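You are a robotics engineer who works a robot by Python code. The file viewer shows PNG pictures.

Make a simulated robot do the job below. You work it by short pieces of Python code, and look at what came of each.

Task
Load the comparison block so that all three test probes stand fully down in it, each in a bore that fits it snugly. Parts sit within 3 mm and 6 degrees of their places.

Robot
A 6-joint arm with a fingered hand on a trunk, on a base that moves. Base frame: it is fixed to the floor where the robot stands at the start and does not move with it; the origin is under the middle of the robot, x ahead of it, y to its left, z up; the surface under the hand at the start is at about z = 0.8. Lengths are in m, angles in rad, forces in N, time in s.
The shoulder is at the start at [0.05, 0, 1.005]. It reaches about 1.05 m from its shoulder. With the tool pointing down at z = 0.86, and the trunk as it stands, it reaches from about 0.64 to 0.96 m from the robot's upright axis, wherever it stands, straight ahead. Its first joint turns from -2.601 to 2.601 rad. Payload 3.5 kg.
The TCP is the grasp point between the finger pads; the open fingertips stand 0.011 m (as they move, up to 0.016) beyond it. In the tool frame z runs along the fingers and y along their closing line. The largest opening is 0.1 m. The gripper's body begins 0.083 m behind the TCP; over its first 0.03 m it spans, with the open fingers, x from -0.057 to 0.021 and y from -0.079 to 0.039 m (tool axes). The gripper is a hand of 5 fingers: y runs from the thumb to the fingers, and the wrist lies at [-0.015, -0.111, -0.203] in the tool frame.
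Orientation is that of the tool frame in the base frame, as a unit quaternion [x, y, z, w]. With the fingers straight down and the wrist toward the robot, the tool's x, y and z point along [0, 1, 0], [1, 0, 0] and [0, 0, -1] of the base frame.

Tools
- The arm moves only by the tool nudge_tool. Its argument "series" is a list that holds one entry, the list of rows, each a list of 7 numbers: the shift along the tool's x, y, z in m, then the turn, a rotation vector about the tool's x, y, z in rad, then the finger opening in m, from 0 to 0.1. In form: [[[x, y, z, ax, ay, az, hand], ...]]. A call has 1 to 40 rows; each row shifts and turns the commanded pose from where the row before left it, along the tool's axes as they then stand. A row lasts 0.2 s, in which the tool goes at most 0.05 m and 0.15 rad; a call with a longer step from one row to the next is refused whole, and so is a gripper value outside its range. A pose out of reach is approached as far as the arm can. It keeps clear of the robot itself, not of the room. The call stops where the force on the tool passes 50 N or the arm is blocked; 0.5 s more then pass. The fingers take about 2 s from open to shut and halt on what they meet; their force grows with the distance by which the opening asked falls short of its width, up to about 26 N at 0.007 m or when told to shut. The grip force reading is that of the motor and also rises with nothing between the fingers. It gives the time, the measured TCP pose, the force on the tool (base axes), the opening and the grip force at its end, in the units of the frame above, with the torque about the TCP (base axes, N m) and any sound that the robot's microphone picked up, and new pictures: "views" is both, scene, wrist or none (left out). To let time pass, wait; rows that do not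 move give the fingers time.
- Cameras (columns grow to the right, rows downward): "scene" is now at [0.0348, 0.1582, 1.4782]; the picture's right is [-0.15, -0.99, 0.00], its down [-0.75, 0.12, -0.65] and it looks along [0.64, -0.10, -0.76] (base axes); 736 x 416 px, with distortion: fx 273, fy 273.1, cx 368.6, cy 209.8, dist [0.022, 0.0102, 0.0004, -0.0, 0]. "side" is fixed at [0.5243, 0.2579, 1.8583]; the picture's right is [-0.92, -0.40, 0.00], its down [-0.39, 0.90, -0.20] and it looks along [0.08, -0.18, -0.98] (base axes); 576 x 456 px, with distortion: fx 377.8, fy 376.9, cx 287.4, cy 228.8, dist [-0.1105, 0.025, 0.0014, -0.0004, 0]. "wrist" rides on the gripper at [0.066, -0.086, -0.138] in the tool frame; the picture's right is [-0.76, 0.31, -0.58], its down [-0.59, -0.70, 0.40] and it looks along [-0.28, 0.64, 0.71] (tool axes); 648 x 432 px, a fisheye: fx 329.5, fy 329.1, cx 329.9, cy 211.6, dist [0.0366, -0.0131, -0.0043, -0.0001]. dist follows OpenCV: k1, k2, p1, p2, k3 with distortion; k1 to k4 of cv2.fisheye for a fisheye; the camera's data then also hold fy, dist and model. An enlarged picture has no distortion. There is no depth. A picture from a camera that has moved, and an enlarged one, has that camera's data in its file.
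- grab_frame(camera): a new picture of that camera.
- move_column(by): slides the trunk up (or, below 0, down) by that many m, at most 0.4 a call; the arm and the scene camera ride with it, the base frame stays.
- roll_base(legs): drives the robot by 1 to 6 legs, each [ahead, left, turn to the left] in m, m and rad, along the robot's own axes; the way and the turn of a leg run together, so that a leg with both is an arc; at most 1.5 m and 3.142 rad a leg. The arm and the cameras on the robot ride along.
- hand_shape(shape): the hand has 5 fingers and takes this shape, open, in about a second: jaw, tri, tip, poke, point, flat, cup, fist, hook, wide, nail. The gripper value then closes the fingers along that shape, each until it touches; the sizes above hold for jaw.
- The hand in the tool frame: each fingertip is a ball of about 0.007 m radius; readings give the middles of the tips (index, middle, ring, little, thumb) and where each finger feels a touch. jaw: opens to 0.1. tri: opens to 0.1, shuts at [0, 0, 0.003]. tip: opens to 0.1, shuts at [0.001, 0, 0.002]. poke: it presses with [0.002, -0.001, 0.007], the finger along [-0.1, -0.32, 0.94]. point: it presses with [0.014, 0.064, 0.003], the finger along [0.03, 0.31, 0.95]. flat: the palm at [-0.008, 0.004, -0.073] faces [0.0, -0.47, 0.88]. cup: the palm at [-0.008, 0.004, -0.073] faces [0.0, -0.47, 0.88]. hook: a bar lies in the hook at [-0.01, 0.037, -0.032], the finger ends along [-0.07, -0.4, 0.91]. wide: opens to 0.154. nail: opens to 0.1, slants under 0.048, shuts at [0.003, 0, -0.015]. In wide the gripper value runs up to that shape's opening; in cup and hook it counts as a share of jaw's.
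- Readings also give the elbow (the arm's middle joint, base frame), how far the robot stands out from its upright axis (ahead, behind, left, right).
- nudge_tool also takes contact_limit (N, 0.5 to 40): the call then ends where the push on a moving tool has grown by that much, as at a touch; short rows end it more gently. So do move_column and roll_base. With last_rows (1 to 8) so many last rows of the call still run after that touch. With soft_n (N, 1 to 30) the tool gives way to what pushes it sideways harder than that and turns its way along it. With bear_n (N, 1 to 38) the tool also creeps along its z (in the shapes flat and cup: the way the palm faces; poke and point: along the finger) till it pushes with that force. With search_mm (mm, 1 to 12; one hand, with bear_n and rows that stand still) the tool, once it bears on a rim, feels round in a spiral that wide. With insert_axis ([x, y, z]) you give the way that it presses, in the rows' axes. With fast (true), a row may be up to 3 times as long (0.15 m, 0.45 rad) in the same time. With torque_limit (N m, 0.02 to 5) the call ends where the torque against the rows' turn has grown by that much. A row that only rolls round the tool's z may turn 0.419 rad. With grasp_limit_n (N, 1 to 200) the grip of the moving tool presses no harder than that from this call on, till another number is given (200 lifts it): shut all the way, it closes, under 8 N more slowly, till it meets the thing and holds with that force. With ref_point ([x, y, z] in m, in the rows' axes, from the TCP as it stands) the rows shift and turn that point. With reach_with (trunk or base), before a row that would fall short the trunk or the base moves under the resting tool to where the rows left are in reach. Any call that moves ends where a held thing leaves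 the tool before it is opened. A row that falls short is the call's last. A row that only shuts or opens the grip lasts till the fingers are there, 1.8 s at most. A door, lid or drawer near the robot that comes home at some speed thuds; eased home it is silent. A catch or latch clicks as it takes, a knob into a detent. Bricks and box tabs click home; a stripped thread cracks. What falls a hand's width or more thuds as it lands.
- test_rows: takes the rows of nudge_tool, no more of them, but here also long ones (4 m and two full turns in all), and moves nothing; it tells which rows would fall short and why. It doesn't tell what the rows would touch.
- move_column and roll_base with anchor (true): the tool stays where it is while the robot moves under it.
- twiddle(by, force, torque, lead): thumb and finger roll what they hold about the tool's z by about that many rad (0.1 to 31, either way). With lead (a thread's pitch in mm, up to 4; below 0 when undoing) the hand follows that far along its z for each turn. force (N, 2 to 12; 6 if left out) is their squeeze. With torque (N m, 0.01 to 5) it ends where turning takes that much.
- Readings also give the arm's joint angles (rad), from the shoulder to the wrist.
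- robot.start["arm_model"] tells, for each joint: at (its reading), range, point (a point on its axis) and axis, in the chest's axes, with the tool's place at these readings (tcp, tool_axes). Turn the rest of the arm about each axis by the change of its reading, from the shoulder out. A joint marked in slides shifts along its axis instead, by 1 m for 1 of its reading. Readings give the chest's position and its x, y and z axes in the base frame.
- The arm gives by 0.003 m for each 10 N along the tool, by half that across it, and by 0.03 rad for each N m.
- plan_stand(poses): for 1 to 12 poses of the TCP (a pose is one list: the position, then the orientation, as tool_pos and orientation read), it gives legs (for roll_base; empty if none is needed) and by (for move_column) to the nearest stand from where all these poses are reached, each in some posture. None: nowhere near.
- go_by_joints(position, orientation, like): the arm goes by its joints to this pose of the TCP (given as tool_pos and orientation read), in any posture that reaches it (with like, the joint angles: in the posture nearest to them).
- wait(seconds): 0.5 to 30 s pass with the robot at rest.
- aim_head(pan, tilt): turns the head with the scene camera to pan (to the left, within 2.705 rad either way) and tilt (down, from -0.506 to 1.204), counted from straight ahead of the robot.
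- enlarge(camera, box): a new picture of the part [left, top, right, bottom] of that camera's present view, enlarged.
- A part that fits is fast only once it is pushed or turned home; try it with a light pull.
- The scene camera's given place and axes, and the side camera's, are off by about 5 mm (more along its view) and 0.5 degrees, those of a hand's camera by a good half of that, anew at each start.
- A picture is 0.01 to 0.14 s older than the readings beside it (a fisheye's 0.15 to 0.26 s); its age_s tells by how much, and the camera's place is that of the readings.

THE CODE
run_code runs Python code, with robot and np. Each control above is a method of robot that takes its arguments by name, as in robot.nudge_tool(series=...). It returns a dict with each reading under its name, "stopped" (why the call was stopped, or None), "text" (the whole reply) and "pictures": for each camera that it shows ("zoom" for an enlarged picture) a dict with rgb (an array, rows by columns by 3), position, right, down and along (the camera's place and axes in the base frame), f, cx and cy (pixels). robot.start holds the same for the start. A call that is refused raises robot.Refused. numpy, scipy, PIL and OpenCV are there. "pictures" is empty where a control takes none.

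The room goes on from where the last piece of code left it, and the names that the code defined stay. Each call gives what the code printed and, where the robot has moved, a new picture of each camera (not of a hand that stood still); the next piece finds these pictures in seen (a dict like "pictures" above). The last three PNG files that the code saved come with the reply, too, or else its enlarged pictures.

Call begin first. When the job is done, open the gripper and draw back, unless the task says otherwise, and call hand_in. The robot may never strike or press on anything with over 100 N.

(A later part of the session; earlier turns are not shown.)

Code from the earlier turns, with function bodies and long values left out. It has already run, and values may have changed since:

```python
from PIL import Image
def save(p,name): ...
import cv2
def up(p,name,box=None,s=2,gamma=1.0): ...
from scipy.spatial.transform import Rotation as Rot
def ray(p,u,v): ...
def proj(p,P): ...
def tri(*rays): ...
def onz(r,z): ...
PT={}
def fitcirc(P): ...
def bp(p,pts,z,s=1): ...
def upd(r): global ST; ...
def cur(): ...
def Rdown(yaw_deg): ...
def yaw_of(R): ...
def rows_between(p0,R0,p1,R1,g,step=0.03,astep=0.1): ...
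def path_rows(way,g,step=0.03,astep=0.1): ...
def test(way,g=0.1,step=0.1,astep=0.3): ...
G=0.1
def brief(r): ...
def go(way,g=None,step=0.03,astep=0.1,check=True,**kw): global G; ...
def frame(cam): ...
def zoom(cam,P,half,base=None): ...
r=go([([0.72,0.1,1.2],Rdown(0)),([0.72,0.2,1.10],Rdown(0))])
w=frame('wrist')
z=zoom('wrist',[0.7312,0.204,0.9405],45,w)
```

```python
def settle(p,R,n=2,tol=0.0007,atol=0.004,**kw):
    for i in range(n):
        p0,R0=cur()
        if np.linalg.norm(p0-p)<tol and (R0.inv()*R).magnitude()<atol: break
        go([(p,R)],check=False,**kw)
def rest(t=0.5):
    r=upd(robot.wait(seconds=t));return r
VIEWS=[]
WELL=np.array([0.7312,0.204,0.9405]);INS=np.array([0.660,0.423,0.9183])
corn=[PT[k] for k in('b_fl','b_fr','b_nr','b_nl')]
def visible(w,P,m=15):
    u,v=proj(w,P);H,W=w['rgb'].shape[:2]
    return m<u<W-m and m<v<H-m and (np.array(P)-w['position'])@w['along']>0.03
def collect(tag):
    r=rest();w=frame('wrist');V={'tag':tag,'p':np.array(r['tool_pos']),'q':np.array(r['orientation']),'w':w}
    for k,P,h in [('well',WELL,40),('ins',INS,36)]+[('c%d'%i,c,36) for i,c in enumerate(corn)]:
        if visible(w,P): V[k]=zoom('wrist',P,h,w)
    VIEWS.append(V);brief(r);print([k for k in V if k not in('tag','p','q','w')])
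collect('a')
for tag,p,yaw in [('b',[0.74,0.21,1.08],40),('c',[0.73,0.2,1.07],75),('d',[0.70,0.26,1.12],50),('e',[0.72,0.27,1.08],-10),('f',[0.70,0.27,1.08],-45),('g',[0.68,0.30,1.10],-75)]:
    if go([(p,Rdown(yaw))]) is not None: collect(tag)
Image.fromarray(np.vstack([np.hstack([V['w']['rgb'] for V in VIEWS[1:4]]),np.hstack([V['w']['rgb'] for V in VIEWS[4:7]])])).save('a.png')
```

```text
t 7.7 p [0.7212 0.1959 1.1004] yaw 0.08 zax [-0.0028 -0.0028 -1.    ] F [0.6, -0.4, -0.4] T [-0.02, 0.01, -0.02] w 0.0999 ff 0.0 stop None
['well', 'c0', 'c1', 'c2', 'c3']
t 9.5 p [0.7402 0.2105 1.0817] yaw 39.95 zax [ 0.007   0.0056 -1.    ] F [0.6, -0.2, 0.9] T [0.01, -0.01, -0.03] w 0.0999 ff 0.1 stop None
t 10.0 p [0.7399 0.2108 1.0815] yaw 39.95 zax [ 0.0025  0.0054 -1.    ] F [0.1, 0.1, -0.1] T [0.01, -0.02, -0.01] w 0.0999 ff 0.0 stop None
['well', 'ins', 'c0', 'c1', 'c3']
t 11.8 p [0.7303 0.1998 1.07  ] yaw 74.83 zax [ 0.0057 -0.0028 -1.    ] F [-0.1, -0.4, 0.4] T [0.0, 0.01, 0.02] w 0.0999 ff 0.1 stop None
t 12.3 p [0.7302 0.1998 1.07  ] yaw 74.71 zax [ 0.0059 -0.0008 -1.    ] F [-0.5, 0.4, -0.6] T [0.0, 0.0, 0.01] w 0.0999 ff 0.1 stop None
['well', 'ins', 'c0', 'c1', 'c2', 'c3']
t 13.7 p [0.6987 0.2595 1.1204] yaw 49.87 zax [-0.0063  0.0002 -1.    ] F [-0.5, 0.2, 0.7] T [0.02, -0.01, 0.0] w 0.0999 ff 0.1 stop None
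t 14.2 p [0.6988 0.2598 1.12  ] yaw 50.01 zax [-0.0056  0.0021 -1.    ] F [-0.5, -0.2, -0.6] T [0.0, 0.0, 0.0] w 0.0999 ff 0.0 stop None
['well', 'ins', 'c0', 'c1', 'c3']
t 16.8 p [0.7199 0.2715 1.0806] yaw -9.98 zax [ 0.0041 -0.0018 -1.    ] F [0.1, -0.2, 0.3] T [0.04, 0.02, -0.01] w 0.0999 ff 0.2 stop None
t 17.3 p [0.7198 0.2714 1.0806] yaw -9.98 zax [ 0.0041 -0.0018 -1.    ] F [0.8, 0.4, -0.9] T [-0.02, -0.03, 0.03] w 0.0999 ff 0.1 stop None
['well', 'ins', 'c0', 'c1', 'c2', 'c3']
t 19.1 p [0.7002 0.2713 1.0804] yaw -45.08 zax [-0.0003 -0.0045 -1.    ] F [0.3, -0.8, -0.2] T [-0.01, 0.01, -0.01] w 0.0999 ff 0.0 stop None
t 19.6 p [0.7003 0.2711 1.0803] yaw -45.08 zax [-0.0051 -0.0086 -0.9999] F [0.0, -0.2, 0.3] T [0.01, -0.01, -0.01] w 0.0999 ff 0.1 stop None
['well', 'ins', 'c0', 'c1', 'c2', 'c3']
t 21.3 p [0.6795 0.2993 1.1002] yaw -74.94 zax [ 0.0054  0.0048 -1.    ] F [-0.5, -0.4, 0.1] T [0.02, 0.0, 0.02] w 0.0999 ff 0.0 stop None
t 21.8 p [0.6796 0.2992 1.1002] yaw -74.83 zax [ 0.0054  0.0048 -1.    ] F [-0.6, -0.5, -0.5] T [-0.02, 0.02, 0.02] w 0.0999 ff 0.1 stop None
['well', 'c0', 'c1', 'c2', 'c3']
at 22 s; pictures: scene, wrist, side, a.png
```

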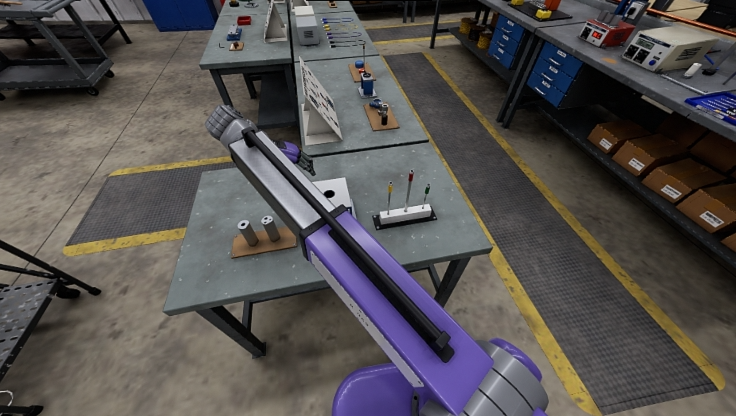

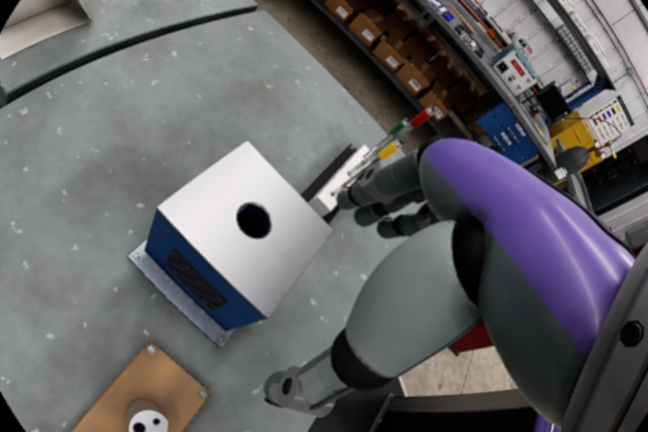

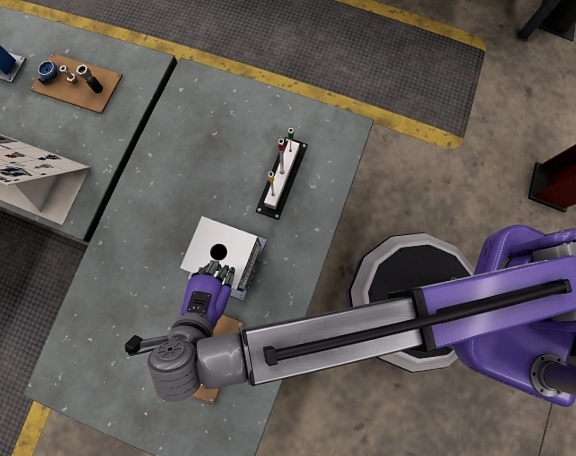

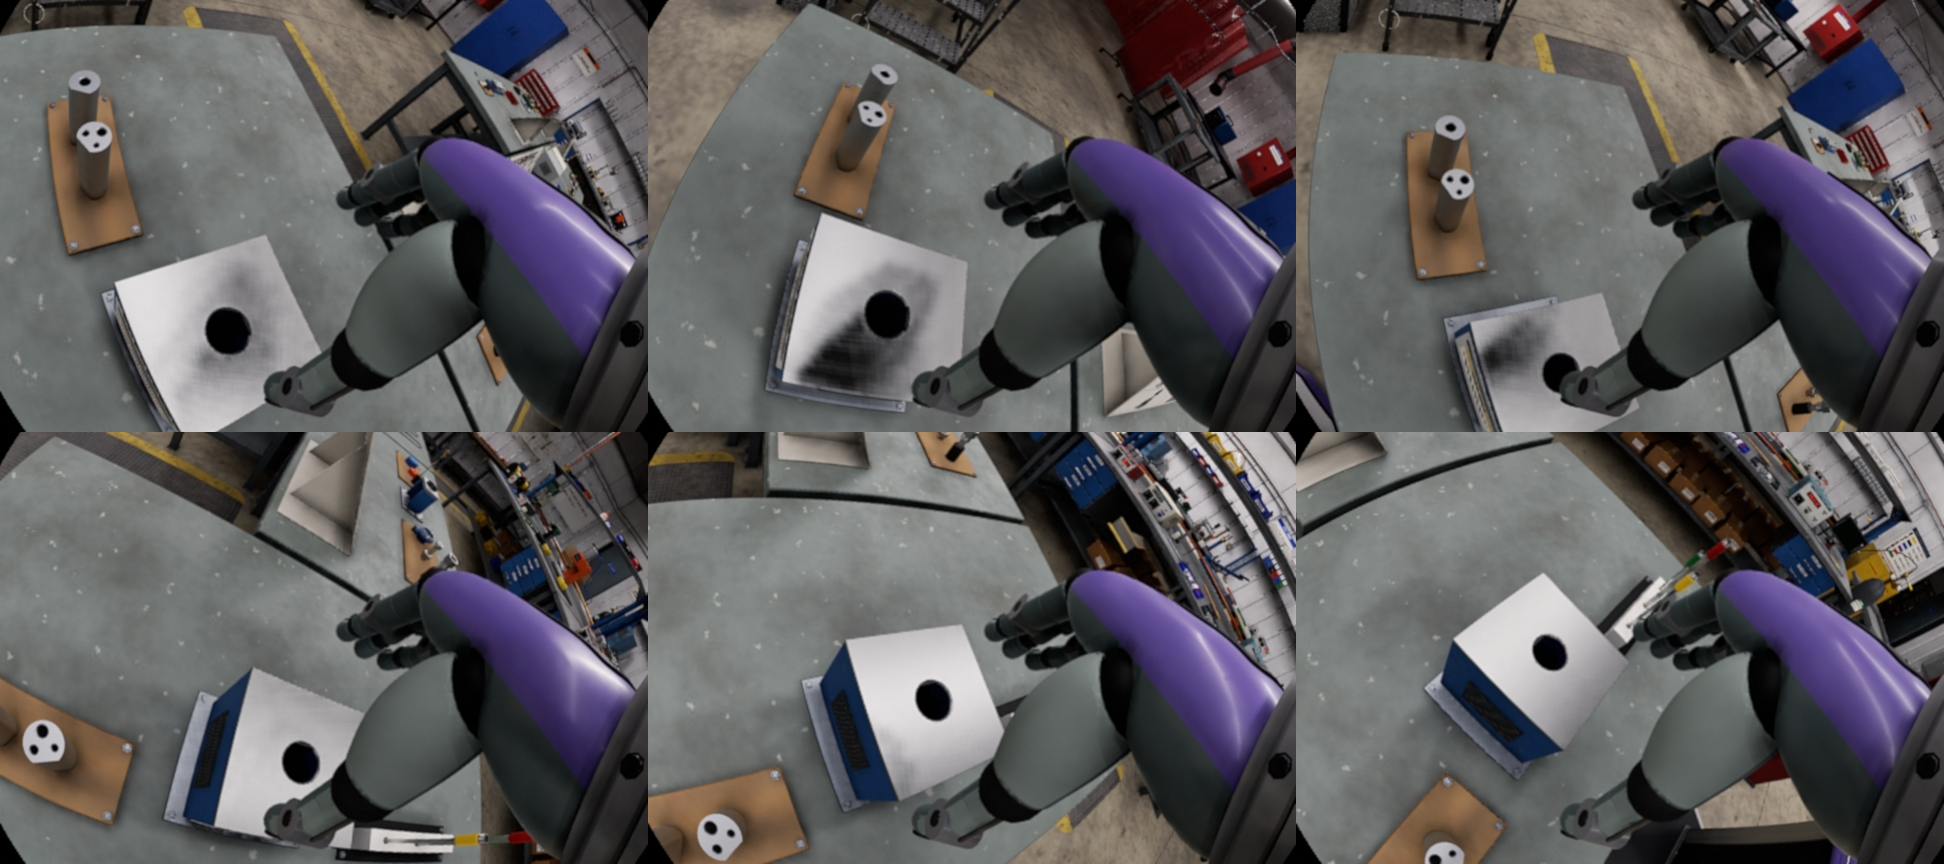

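```python
for tag,p,yaw in [('h',[0.66,0.42,1.05],-76),('i',[0.66,0.42,1.00],-40),('j',[0.68,0.40,1.02],20),('k',[0.68,0.38,1.04],70)]:
    if go([(p,Rdown(yaw))]) is not None: collect(tag)
def projN(p,P):
    d=np.asarray(P,float)-p['position']; c=np.stack([d@p['right'],d@p['down'],d@p['along']],-1)
    if 'dist' in p:
        sh=c.shape[:-1];K=np.array([[p['f'],0,p['cx']],[0,p['fy'],p['cy']],[0,0,1.]])
        fn=cv2.fisheye.projectPoints if p['model']=='fisheye' else cv2.projectPoints
        return fn(c.reshape(-1,1,3),np.zeros(3),np.zeros(3),K,np.array(p['dist'],float))[0].reshape(*sh,2)
    return np.stack([p['cx']+p['f']*c[...,0]/c[...,2],p['cy']+p['f']*c[...,1]/c[...,2]],-1)
def ortho(p,C,half=0.03,n=300):
    # picture: up = +x, left = +y
    t=(np.arange(n)-(n-1)/2)*(2*half/n)
    X=C[0]-t[:,None]+0*t[None,:];Y=C[1]-t[None,:]+0*t[:,None]
    uv=projN(p,np.stack([X,Y,np.full_like(X,C[2])],-1)).astype(np.float32)
    return cv2.remap(p['rgb'],uv[...,0],uv[...,1],cv2.INTER_CUBIC)
def grid(ims,nc):
    ims=list(ims)
    while len(ims)%nc: ims.append(np.zeros_like(ims[0]))
    return np.vstack([np.hstack(ims[i:i+nc]) for i in range(0,len(ims),nc)])
def lab(im,t):
    im=np.ascontiguousarray(im);cv2.putText(im,t,(5,20),0,0.7,(255,0,0),2);return im
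Image.fromarray(grid([lab(ortho(V['well'],WELL),V['tag']) for V in VIEWS if 'well' in V],5)).save('a.png')
Image.fromarray(grid([lab(ortho(V['ins'],INS),V['tag']) for V in VIEWS if 'ins' in V],5)).save('b.png')
```

```text
t 23.3 p [0.6616 0.4199 1.05  ] yaw -75.86 zax [ 0.002   0.0002 -1.    ] F [0.3, -0.9, -0.3] T [0.04, 0.01, 0.01] w 0.0999 ff 0.0 stop None
t 23.8 p [0.6615 0.42   1.0502] yaw -75.75 zax [ 0.  0. -1.] F [0.8, 0.3, 0.1] T [0.01, 0.03, -0.02] w 0.0999 ff 0.0 stop None
['well', 'ins', 'c0', 'c1', 'c2', 'c3']
t 25.7 p [0.6602 0.4194 0.9983] yaw -40.20 zax [-0.0053  0.0019 -1.    ] F [0.3, 0.5, 0.5] T [0.0, 0.01, -0.01] w 0.0999 ff 0.0 stop None
t 26.2 p [0.6602 0.4195 0.9985] yaw -40.31 zax [-0.0043  0.0046 -1.    ] F [0.0, -0.9, -0.1] T [0.01, 0.01, 0.04] w 0.0999 ff 0.0 stop None
['well', 'ins', 'c0', 'c1', 'c2', 'c3']
t 28.9 p [0.6787 0.4003 1.0199] yaw 20.11 zax [ 0.0028  0.0005 -1.    ] F [-0.1, 0.4, 0.6] T [-0.02, 0.03, -0.02] w 0.0999 ff 0.1 stop None
t 29.4 p [0.6783 0.4005 1.0198] yaw 20.11 zax [ 0.0016 -0.0011 -1.    ] F [0.0, -0.4, -0.7] T [0.01, -0.03, -0.01] w 0.0999 ff 0.1 stop None
['well', 'ins', 'c0', 'c1']
t 31.6 p [0.6806 0.3799 1.0421] yaw 69.72 zax [ 0.0075 -0.0034 -1.    ] F [-0.2, -0.1, 0.1] T [-0.01, 0.0, 0.01] w 0.0999 ff 0.1 stop None
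t 32.1 p [0.6806 0.3798 1.0419] yaw 69.72 zax [ 0.0036 -0.0027 -1.    ] F [0.2, -0.3, 0.3] T [0.0, 0.03, 0.01] w 0.0999 ff 0.0 stop None
['ins']
at 32 s; pictures: scene, wrist, side, a.png, b.png
```

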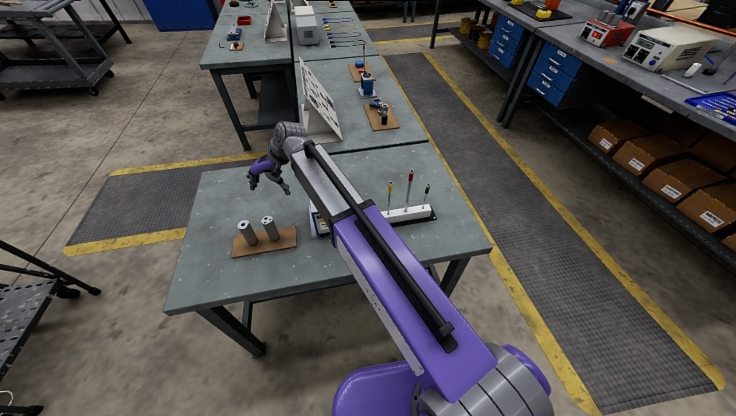

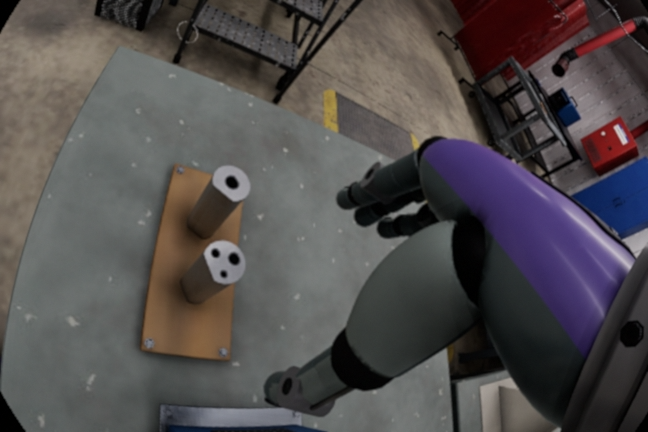

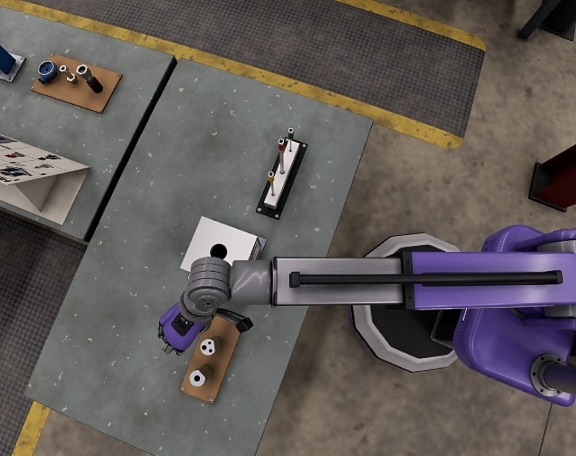

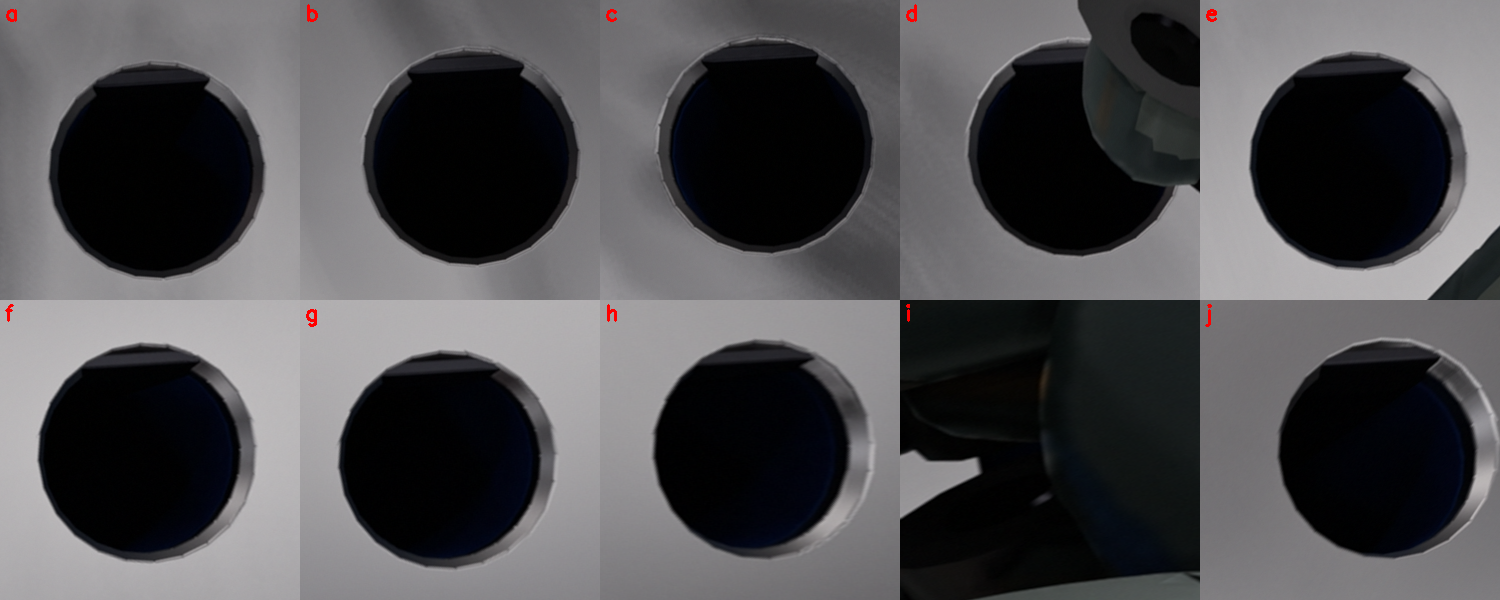

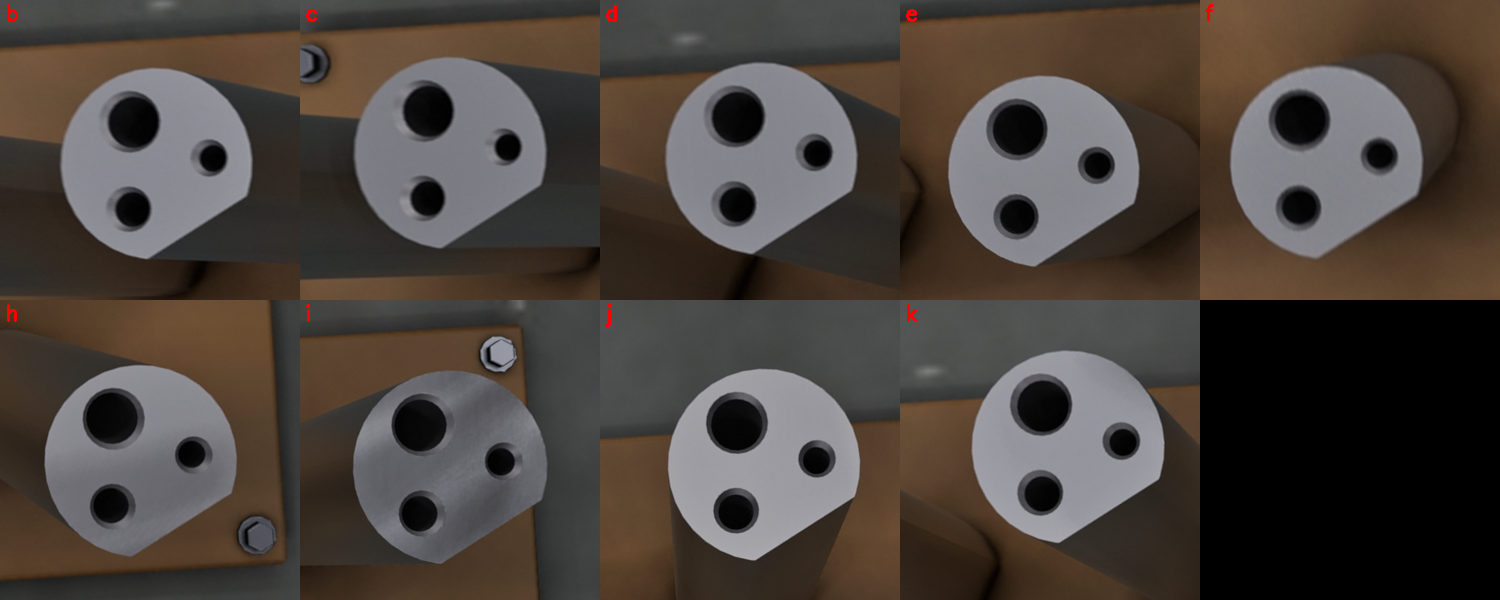

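```python
from scipy.ndimage import map_coordinates,gaussian_filter,gaussian_filter1d
from scipy.optimize import least_squares
rng=np.random.default_rng(0)
def pix2w(C,half,n,u,v):
    return np.array([C[0]-(v-(n-1)/2)*2*half/n,C[1]-(u-(n-1)/2)*2*half/n,C[2]])
def circ_in(im,c0,r0,sign,dr=14,rtol=4,it=2):
    g=gaussian_filter(im.astype(float).mean(2),0.8)
    c=np.array(c0,float)
    for k in range(it):
        th=np.linspace(0,2*np.pi,180,endpoint=False);rr=np.arange(r0-dr,r0+dr,0.25)
        S=map_coordinates(g,[c[1]+np.outer(np.sin(th),rr),c[0]+np.outer(np.cos(th),rr)],order=1,mode='nearest')
        D=sign*np.gradient(S,axis=1);j=D.argmax(1);ok=D.max(1)>0.5
        P=np.c_[c[0]+np.cos(th)*rr[j],c[1]+np.sin(th)*rr[j]][ok]
        best=None
        for i in range(500):
            s=P[rng.choice(len(P),3,replace=False)]
            cc,r=fitcirc(s)
            if abs(r-r0)>rtol: continue
            inl=np.abs(np.linalg.norm(P-cc,axis=1)-r)<1.0
            if best is None or inl.sum()>best.sum(): best=inl
        if best is None: return None
        c,r=fitcirc(P[best]);dr=5
    return c,r,int(best.sum())
OBS=[]
init_well={'a':(157,170),'b':(171,157),'c':(164,146),'d':(175,147),'e':(159,160),'f':(147,152),'g':(147,159),'h':(164,149),'j':(189,147)}
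init_ins={'b':(156,164),'c':(150,153),'d':(161,158),'e':(143,171),'f':(126,162),'h':(141,161),'i':(150,167),'j':(164,165),'k':(168,146)}
vis=[]
for i,V in enumerate(VIEWS):
    t=V['tag']
    if t in init_well:
        im=ortho(V['well'],WELL);res=circ_in(im,init_well[t],107.5,+1,dr=5,rtol=3)
        c,r,n=res;P=pix2w(WELL,0.03,300,*c);print(t,'well',P,round(r*.2,2),n);OBS.append((i,'well',V['well'],proj(V['well'],P)))
        im=im.copy();cv2.circle(im,(int(c[0]*16),int(c[1]*16)),int(r*16),(255,0,0),1,cv2.LINE_AA,4);vis.append(im)
    if t in init_ins:
        im=ortho(V['ins'],INS);c,r,n=circ_in(im,init_ins[t],95.5,-1,dr=5,rtol=3)
        P=pix2w(INS,0.03,300,*c);print(t,'ins',P,round(r*.2,2),n);OBS.append((i,'ins',V['ins'],proj(V['ins'],P)))
        im=im.copy();cv2.circle(im,(int(c[0]*16),int(c[1]*16)),int(r*16),(255,0,0),1,cv2.LINE_AA,4);vis.append(im)
Image.fromarray(grid(vis,6)).save('a.png')
ims=[]
for V in VIEWS[:10]:
    for k in range(4):
        ims.append(lab(ortho(V['c%d'%k],corn[k],0.018,180),V['tag']+str(k)) if 'c%d'%k in V else np.zeros((180,180,3),np.uint8))
Image.fromarray(grid(ims,8)).save('b.png')
```

```text
a well [0.7271 0.2027 0.9405] 21.38 151
b well [0.7297 0.1999 0.9405] 21.41 155
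b ins [0.6572 0.4217 0.9183] 19.1 147
c well [0.732  0.201  0.9405] 21.31 159
c ins [0.6594 0.423  0.9183] 19.14 149
d well [0.7315 0.1989 0.9405] 21.43 119
d ins [0.6583 0.4207 0.9183] 19.12 144
e well [0.7292 0.2024 0.9405] 21.56 132
e ins [0.6557 0.4243 0.9183] 19.08 143
f well [0.7307 0.2046 0.9405] 21.76 147
f ins [0.6575 0.4277 0.9183] 19.21 144
g well [0.7294 0.2045 0.9405] 21.65 133
h well [0.7313 0.2013 0.9405] 21.83 132
h ins [0.6578 0.4249 0.9183] 19.18 143
i ins [0.6565 0.423  0.9183] 19.38 144
j well [0.7313 0.1966 0.9405] 21.62 159
j ins [0.657  0.4202 0.9183] 19.18 143
k ins [0.6606 0.4194 0.9183] 19.23 143
at 32 s; pictures: a.png, b.png
```

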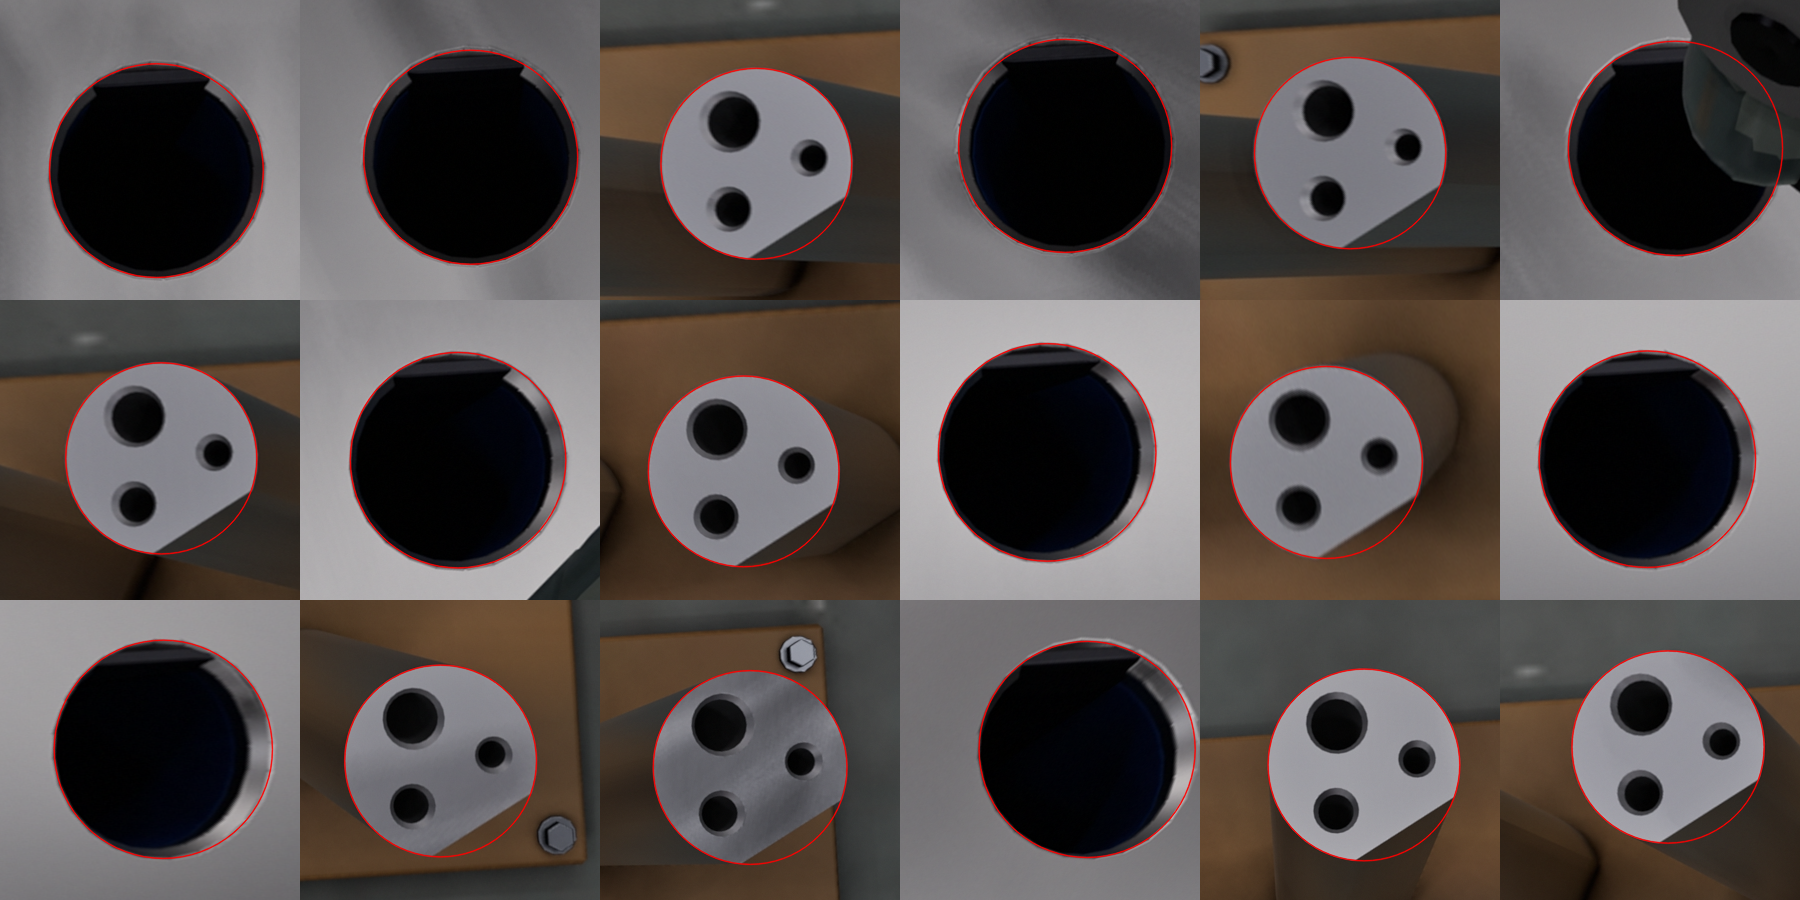

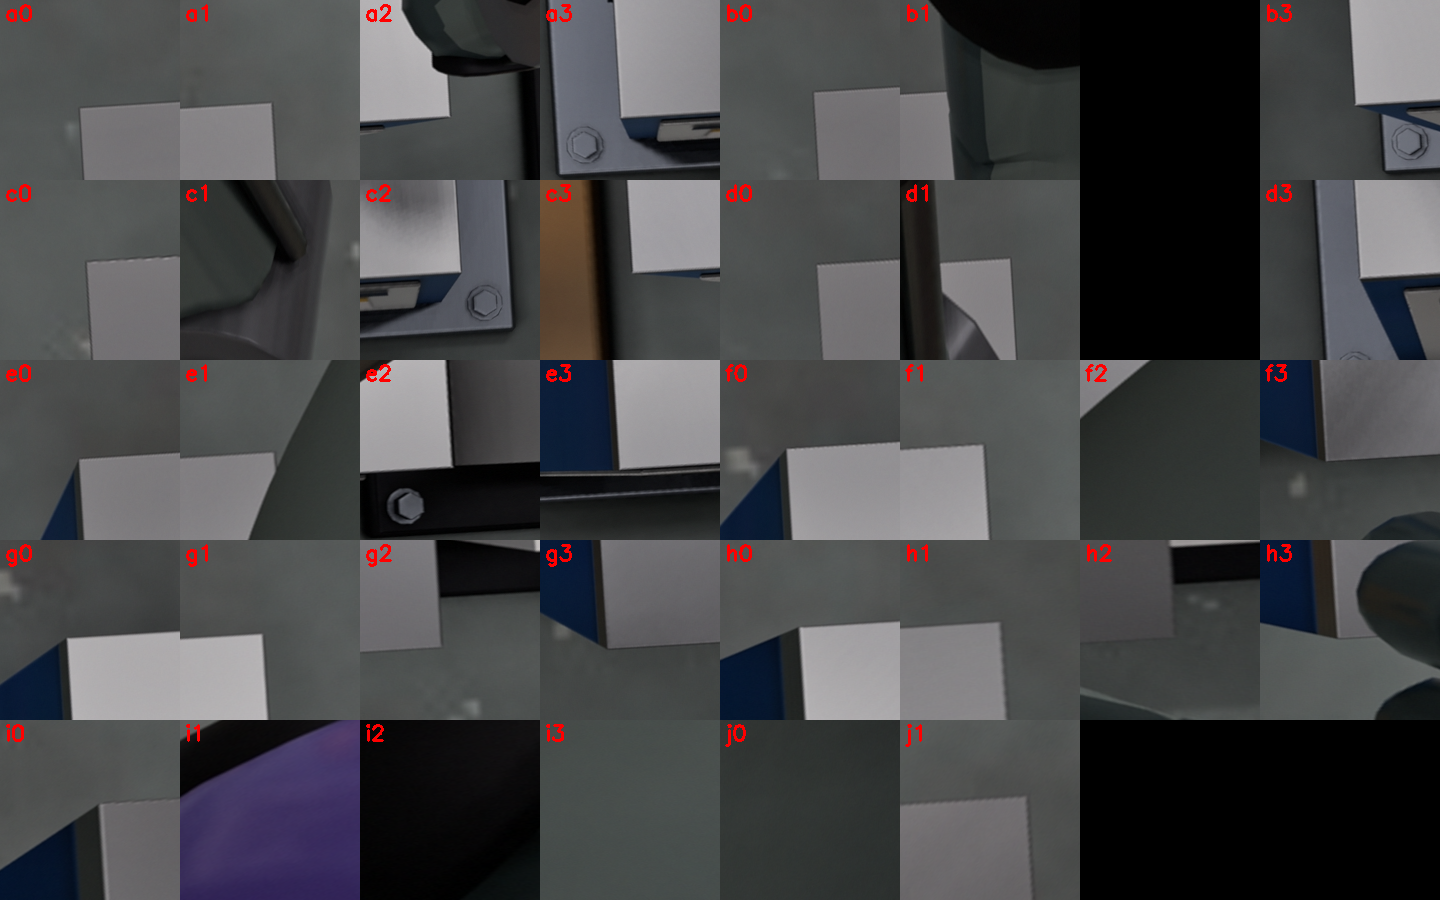

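```python
cc={'a0':(80,107),'a1':(92,103),'a2':(90,117),'a3':(81,117),'b0':(95,92),'b3':(96,105),'c0':(87,82),'c2':(100,93),'c3':(93,93),'d0':(98,85),'d1':(110,79),'d3':(102,99),'e0':(79,99),'e1':(94,93),'e2':(93,106),'e3':(79,109),'f0':(66,89),'f1':(83,85),'f3':(66,101),'g0':(67,98),'g1':(82,94),'g2':(82,106),'g3':(68,108),'h0':(79,88),'h1':(100,82),'h2':(94,97),'h3':(79,98),'i0':(100,84),'j1':(126,77)}
tags=[V['tag'] for V in VIEWS]
OBS=[o for o in OBS if o[1] in('well','ins')]
for k,(u,v) in cc.items():
    i=tags.index(k[0]);c='c'+k[1];P=pix2w(corn[int(k[1])],0.018,180,u-.5,v-.5);OBS.append((i,c,VIEWS[i][c],proj(VIEWS[i][c],P)))
def camR(p): return Rot.from_matrix(np.c_[p['right'],p['down'],p['along']])
for V in VIEWS:
    R=Rot.from_quat(V['q']);print(V['tag'],V['q'],R.inv().apply(V['w']['position']-V['p']),(R.inv()*camR(V['w'])).as_rotvec())
names=['well','ins','c0','c1','c2','c3'];X0=np.array([WELL,INS,*corn])
def corr(p,dt,dr):
    R=camR(p);q=dict(p);q['position']=p['position']+R.apply(dt);M=(R*Rot.from_rotvec(dr)).as_matrix();q['right'],q['down'],q['along']=M.T;return q
nv=len(VIEWS)
def res(x,sp=0.0003,sr=0.0015):
    he=x[:6];X=x[6:24].reshape(6,3);dv=x[24:].reshape(nv,6);out=[]
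    for i,k,p,uv in OBS:
        q=corr(p,he[:3]+dv[i,:3],he[3:]+dv[i,3:]);out+=list((proj(q,X[names.index(k)])-uv)/p['f']/0.0006)
    out+=list(he[:3]/0.003)+list(he[3:]/0.005)+list((dv[:,:3]/sp).ravel())+list((dv[:,3:]/sr).ravel())
    out+=list((X[2:,2]-X[0,2])/0.0002)
    return np.array(out)
s=least_squares(res,np.r_[np.zeros(6),X0.ravel(),np.zeros(nv*6)],x_scale=0.001)
cov=np.linalg.inv(s.jac.T@s.jac);sd=np.sqrt(np.diag(cov))
print('cost',2*s.cost,len(s.fun)-len(s.x));print('he',s.x[:6],sd[:6]);X=s.x[6:24].reshape(6,3);print(X);print(sd[6:24].reshape(6,3));print(s.x[24:].reshape(nv,6))
print(np.linalg.norm(X[2]-X[3]),np.linalg.norm(X[3]-X[4]),X[2:].mean(0))
```

```text
a [ 0.707  0.708 -0.002  0.   ] [ 0.0683 -0.0886 -0.1375] [-0.658   0.7976  2.425 ]
b [0.423 0.906 0.003 0.   ] [ 0.0683 -0.0862 -0.1382] [-0.6627  0.796   2.4243]
c [0.133 0.991 0.    0.003] [ 0.0681 -0.0835 -0.1384] [-0.6558  0.7943  2.4235]
d [ 0.342  0.94   0.    -0.003] [ 0.0685 -0.085  -0.1388] [-0.658   0.7917  2.4225]
e [0.766 0.643 0.001 0.002] [ 0.0678 -0.0861 -0.1383] [-0.6573  0.7935  2.4199]
f [ 0.924  0.382 -0.004  0.003] [ 0.0672 -0.0864 -0.1382] [-0.6515  0.7957  2.4237]
g [ 0.991  0.132  0.003 -0.002] [ 0.0653 -0.0874 -0.1391] [-0.6562  0.7946  2.4227]
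h [0.992 0.124 0.    0.   ] [ 0.0655 -0.0876 -0.1377] [-0.6582  0.7982  2.424 ]
i [ 0.907  0.42  -0.001 -0.003] [ 0.0672 -0.0892 -0.1398] [-0.6564  0.7943  2.4218]
j [0.573 0.82  0.    0.001] [ 0.0682 -0.0855 -0.1389] [-0.6574  0.7927  2.4216]
k [ 0.176  0.984 -0.001  0.002] [ 0.067  -0.0853 -0.1386] [-0.6559  0.7938  2.4233]
cost 87.97324195320547 80
he [ 0.0022 -0.0033  0.0042 -0.     -0.0038  0.0025] [0.0018 0.0012 0.0021 0.0013 0.0012 0.0015]
[[0.7318 0.2044 0.9454]
 [0.6603 0.4224 0.9235]
 [0.8023 0.2785 0.9453]
 [0.8106 0.1392 0.9454]
 [0.6613 0.1304 0.9456]
 [0.6528 0.2694 0.9453]]
[[0.0003 0.0003 0.003 ]
 [0.0003 0.0003 0.003 ]
 [0.0003 0.0003 0.003 ]
 [0.0005 0.0004 0.003 ]
 [0.0004 0.0004 0.003 ]
 [0.0003 0.0002 0.003 ]]
[[ 0.     -0.0003  0.0002  0.0026  0.0003 -0.0004]
 [-0.0002 -0.0003  0.0002  0.0022 -0.0009 -0.0009]
 [ 0.0002  0.0002 -0.0005 -0.      0.0002 -0.0014]
 [-0.0001 -0.0001  0.0003  0.0005 -0.      0.0013]
 [ 0.0003  0.0002 -0.0004 -0.0017  0.0002  0.0007]
 [ 0.0002  0.0007  0.0005 -0.0026  0.002  -0.0028]
 [-0.0004 -0.0001  0.      0.0002 -0.0029  0.0014]
 [-0.      0.0001 -0.0003 -0.0005 -0.0004  0.0005]
 [-0.     -0.0001  0.0003 -0.0002 -0.0002  0.0006]
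 [ 0.     -0.0002 -0.0003 -0.0009  0.0022  0.0009]
 [-0.0001 -0.0001 -0.      0.0004 -0.0007  0.0002]]
0.1396294228002711 0.14958818062854962 [0.7318 0.2044 0.9454]
at 32 s; pictures: none, as the robot has not moved
```

```python
Rtc=Rot.from_rotvec([-0.657,0.7947,2.423]);ttc=np.array([0.066,-0.086,-0.138])
def from_tool(p,V):
    R=Rot.from_quat(V['q']);q=dict(p);q['position']=V['p']+R.apply(ttc);q['right'],q['down'],q['along']=(R*Rtc).as_matrix().T;return q
OBS0=list(OBS)
for src in('cam','tool'):
    OBS=OBS0 if src=='cam' else [(i,k,from_tool(p,VIEWS[i]),uv) for i,k,p,uv in OBS0]
    for sp,sr in[(1e-5,1e-5),(0.0003,0.0015),(0.0005,0.002),(0.001,0.0002),(0.0001,0.003),(0.001,0.003)]:
        s=least_squares(res,np.r_[np.zeros(6),X0.ravel(),np.zeros(nv*6)],x_scale=0.001,args=(sp,sr))
        ld=np.linalg.slogdet(s.jac.T@s.jac)[1]+2*nv*3*(np.log(sp)+np.log(sr))
        print(src,sp,sr,'cost %.1f'%(2*s.cost),'evid %.1f'%(2*s.cost+ld),s.x[:6],s.x[6:12])
OBS=OBS0
for V in VIEWS:
    R=Rot.from_quat(V['q']);Rc=camR(V['w'])*Rtc.inv();print(V['tag'],V['w']['position']-Rc.apply(ttc)-V['p'],(Rc*R.inv()).as_rotvec(),Rc.as_matrix()[:,2])
```

```text
cam 1e-05 1e-05 cost 1729.0 evid 2168.2 [-0.0108  0.0058  0.0198  0.0005 -0.0028  0.0019] [0.7319 0.2041 0.923  0.6606 0.4225 0.9007]
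cam 0.0003 0.0015 cost 88.0 evid 610.4 [ 0.0022 -0.0033  0.0042 -0.     -0.0038  0.0025] [0.7318 0.2044 0.9454 0.6603 0.4224 0.9235]
cam 0.0005 0.002 cost 55.4 evid 600.6 [ 0.0024 -0.0034  0.0041 -0.0001 -0.0043  0.0026] [0.7318 0.2044 0.9455 0.6603 0.4224 0.9237]
cam 0.001 0.0002 cost 72.2 evid 613.7 [ 0.0026 -0.0033  0.0041 -0.0009 -0.0054  0.0036] [0.7317 0.2041 0.9448 0.6601 0.4225 0.923 ]
cam 0.0001 0.003 cost 94.1 evid 639.4 [ 0.0024 -0.0037  0.0037  0.0005 -0.0027  0.002 ] [0.7319 0.2047 0.9467 0.6604 0.4224 0.9248]
cam 0.001 0.003 cost 32.1 evid 615.2 [ 0.0025 -0.0033  0.004  -0.0002 -0.0047  0.0027] [0.7318 0.2043 0.9453 0.6601 0.4225 0.9234]
tool 1e-05 1e-05 cost 809.9 evid 1249.1 [-0.0079  0.0029  0.0155 -0.     -0.0026  0.0018] [0.7328 0.2024 0.9276 0.661  0.4213 0.9067]
tool 0.0003 0.0015 cost 75.7 evid 598.1 [ 0.0015 -0.0034  0.0045 -0.     -0.003   0.0033] [0.7327 0.2028 0.9442 0.6613 0.4209 0.9229]
tool 0.0005 0.002 cost 49.8 evid 595.1 [ 0.0019 -0.0036  0.0043 -0.0003 -0.0037  0.0033] [0.7327 0.2027 0.9445 0.6612 0.4209 0.9231]
tool 0.001 0.0002 cost 65.6 evid 607.0 [ 0.0021 -0.0033  0.0038 -0.0002 -0.0048  0.0038] [0.7326 0.2024 0.9439 0.661  0.4212 0.9224]
tool 0.0001 0.003 cost 89.9 evid 635.4 [ 0.0016 -0.0037  0.0049  0.0002 -0.0021  0.0043] [0.7328 0.2034 0.9454 0.662  0.4208 0.9243]
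tool 0.001 0.003 cost 30.8 evid 614.0 [ 0.0021 -0.0036  0.004  -0.0004 -0.0044  0.003 ] [0.7327 0.2026 0.9445 0.6611 0.421  0.923 ]
a [-0.0024  0.0023 -0.0003] [ 0.001  -0.0023 -0.0023] [-0.0006 -0.0019 -1.    ]
b [-0.0012  0.0012  0.0006] [-0.0005 -0.0033 -0.0035] [ 0.0059  0.0049 -1.    ]
c [-0.0015  0.0029  0.0003] [-0.0004  0.0009  0.    ] [ 0.005  -0.0012 -1.    ]
d [-0.0013  0.002   0.0008] [-0.0025  0.      0.0002] [-0.0057 -0.0004 -1.    ]
e [0.0003 0.0017 0.0004] [-0.0016  0.001   0.0027] [ 0.0031 -0.0034 -1.    ]
f [ 0.0011  0.0016 -0.0001] [ 0.0031 -0.0023  0.0015] [-0.0028 -0.0055 -1.    ]
g [-0.0009  0.0012  0.0011] [ 0.0003 -0.0003  0.0006] [ 0.0057  0.0051 -1.    ]
h [-0.0009  0.0011 -0.0001] [-0.0025 -0.0013 -0.0016] [ 0.0013 -0.0025 -1.    ]
i [-0.0016  0.003   0.0018] [0.0001 0.0005 0.0014] [-0.0048  0.0047 -1.    ]
j [-0.0004  0.0021  0.0009] [-0.0017  0.0008  0.0011] [ 0.0009 -0.0028 -1.    ]
k [-0.0008  0.001   0.0005] [-0.0006  0.0008  0.0002] [ 0.0028 -0.0033 -1.    ]
at 32 s; pictures: none, as the robot has not moved
```

```python
HE=np.array([0.0024,-0.0034,0.0041,-0.0001,-0.0043,0.0026])
def grip(g,n=2,**kw):
    global G
    G=g;r=upd(robot.nudge_tool(series=[[[0,0,0,0,0,0,g]]*n],**kw));return r
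go([([0.6612,0.4209,1.04],Rdown(0))])
go([([0.6612,0.4209,1.02],Rdown(-76))])
ims=[]
for sh in['jaw','tip','tri']:
    r=upd(robot.hand_shape(shape=sh))
    for g in[0.06,0.038,0.014]:
        r=grip(g);print(sh,g,r['gripper_width'],r['fingertips'])
        if g!=0.06: ims.append(lab(frame('wrist')['rgb'].copy(),sh+str(g)))
r=grip(0.065)
Image.fromarray(grid(ims,2)).save('a.png')
```

```text
t 35.2 p [0.6592 0.4217 1.0399] yaw 0.24 zax [ 0.0028  0.0057 -1.    ] F [0.3, -0.3, 0.5] T [-0.03, 0.02, 0.01] w 0.0999 ff 0.1 stop None
t 38.3 p [0.6629 0.4196 1.0204] yaw -76.22 zax [-0.003  -0.0084 -1.    ] F [0.1, 0.0, -0.3] T [0.02, -0.02, 0.0] w 0.0999 ff 0.2 stop None
jaw 0.06 0.0616 [[0.0055, 0.0373, 0.004], [-0.0108, 0.0378, 0.0045], [-0.0272, 0.0378, 0.0002], [-0.0436, 0.0381, -0.0136], [-0.0003, -0.0388, 0.004]]
jaw 0.038 0.0398 [[0.0058, 0.0268, 0.003], [-0.0111, 0.0268, 0.0038], [-0.0273, 0.027, 0.0001], [-0.0435, 0.0292, -0.0127], [-0.0006, -0.0276, 0.0027]]
jaw 0.014 0.0154 [[0.0056, 0.0136, 0.0028], [-0.0103, 0.014, 0.0042], [-0.0268, 0.015, 0.0009], [-0.0427, 0.0172, -0.0108], [0.0005, -0.0138, 0.0028]]
tip 0.06 0.0567 [[0.0011, 0.0321, 0.0042], [-0.0092, -0.012, -0.0334], [-0.0249, -0.017, -0.0417], [-0.033, -0.0159, -0.049], [-0.0007, -0.0365, 0.0026]]
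tip 0.038 0.0359 [[-0.0002, 0.0259, 0.0036], [-0.009, -0.0118, -0.0318], [-0.0231, -0.0162, -0.0412], [-0.0337, -0.0148, -0.049], [0.0001, -0.0279, 0.0023]]
tip 0.014 0.014 [[0.0015, 0.0139, 0.0027], [-0.009, -0.0118, -0.0318], [-0.0233, -0.0169, -0.041], [-0.0334, -0.0164, -0.0477], [0.0012, -0.015, 0.0029]]
tri 0.06 0.0593 [[0.0073, 0.0379, 0.0045], [-0.0089, 0.0365, 0.0046], [-0.0233, -0.0169, -0.041], [-0.0327, -0.0161, -0.0495], [-0.0001, -0.0374, 0.0027]]
tri 0.038 0.037 [[0.0084, 0.0262, 0.004], [-0.0093, 0.0259, 0.0042], [-0.0239, -0.0169, -0.042], [-0.0325, -0.0147, -0.0489], [0.0, -0.0277, 0.0029]]
tri 0.014 0.0125 [[0.0079, 0.0142, 0.0035], [-0.0092, 0.0143, 0.0037], [-0.0239, -0.0169, -0.042], [-0.0325, -0.0158, -0.0483], [-0.0006, -0.0138, 0.003]]
at 57 s; pictures: scene, wrist, side, a.png
```

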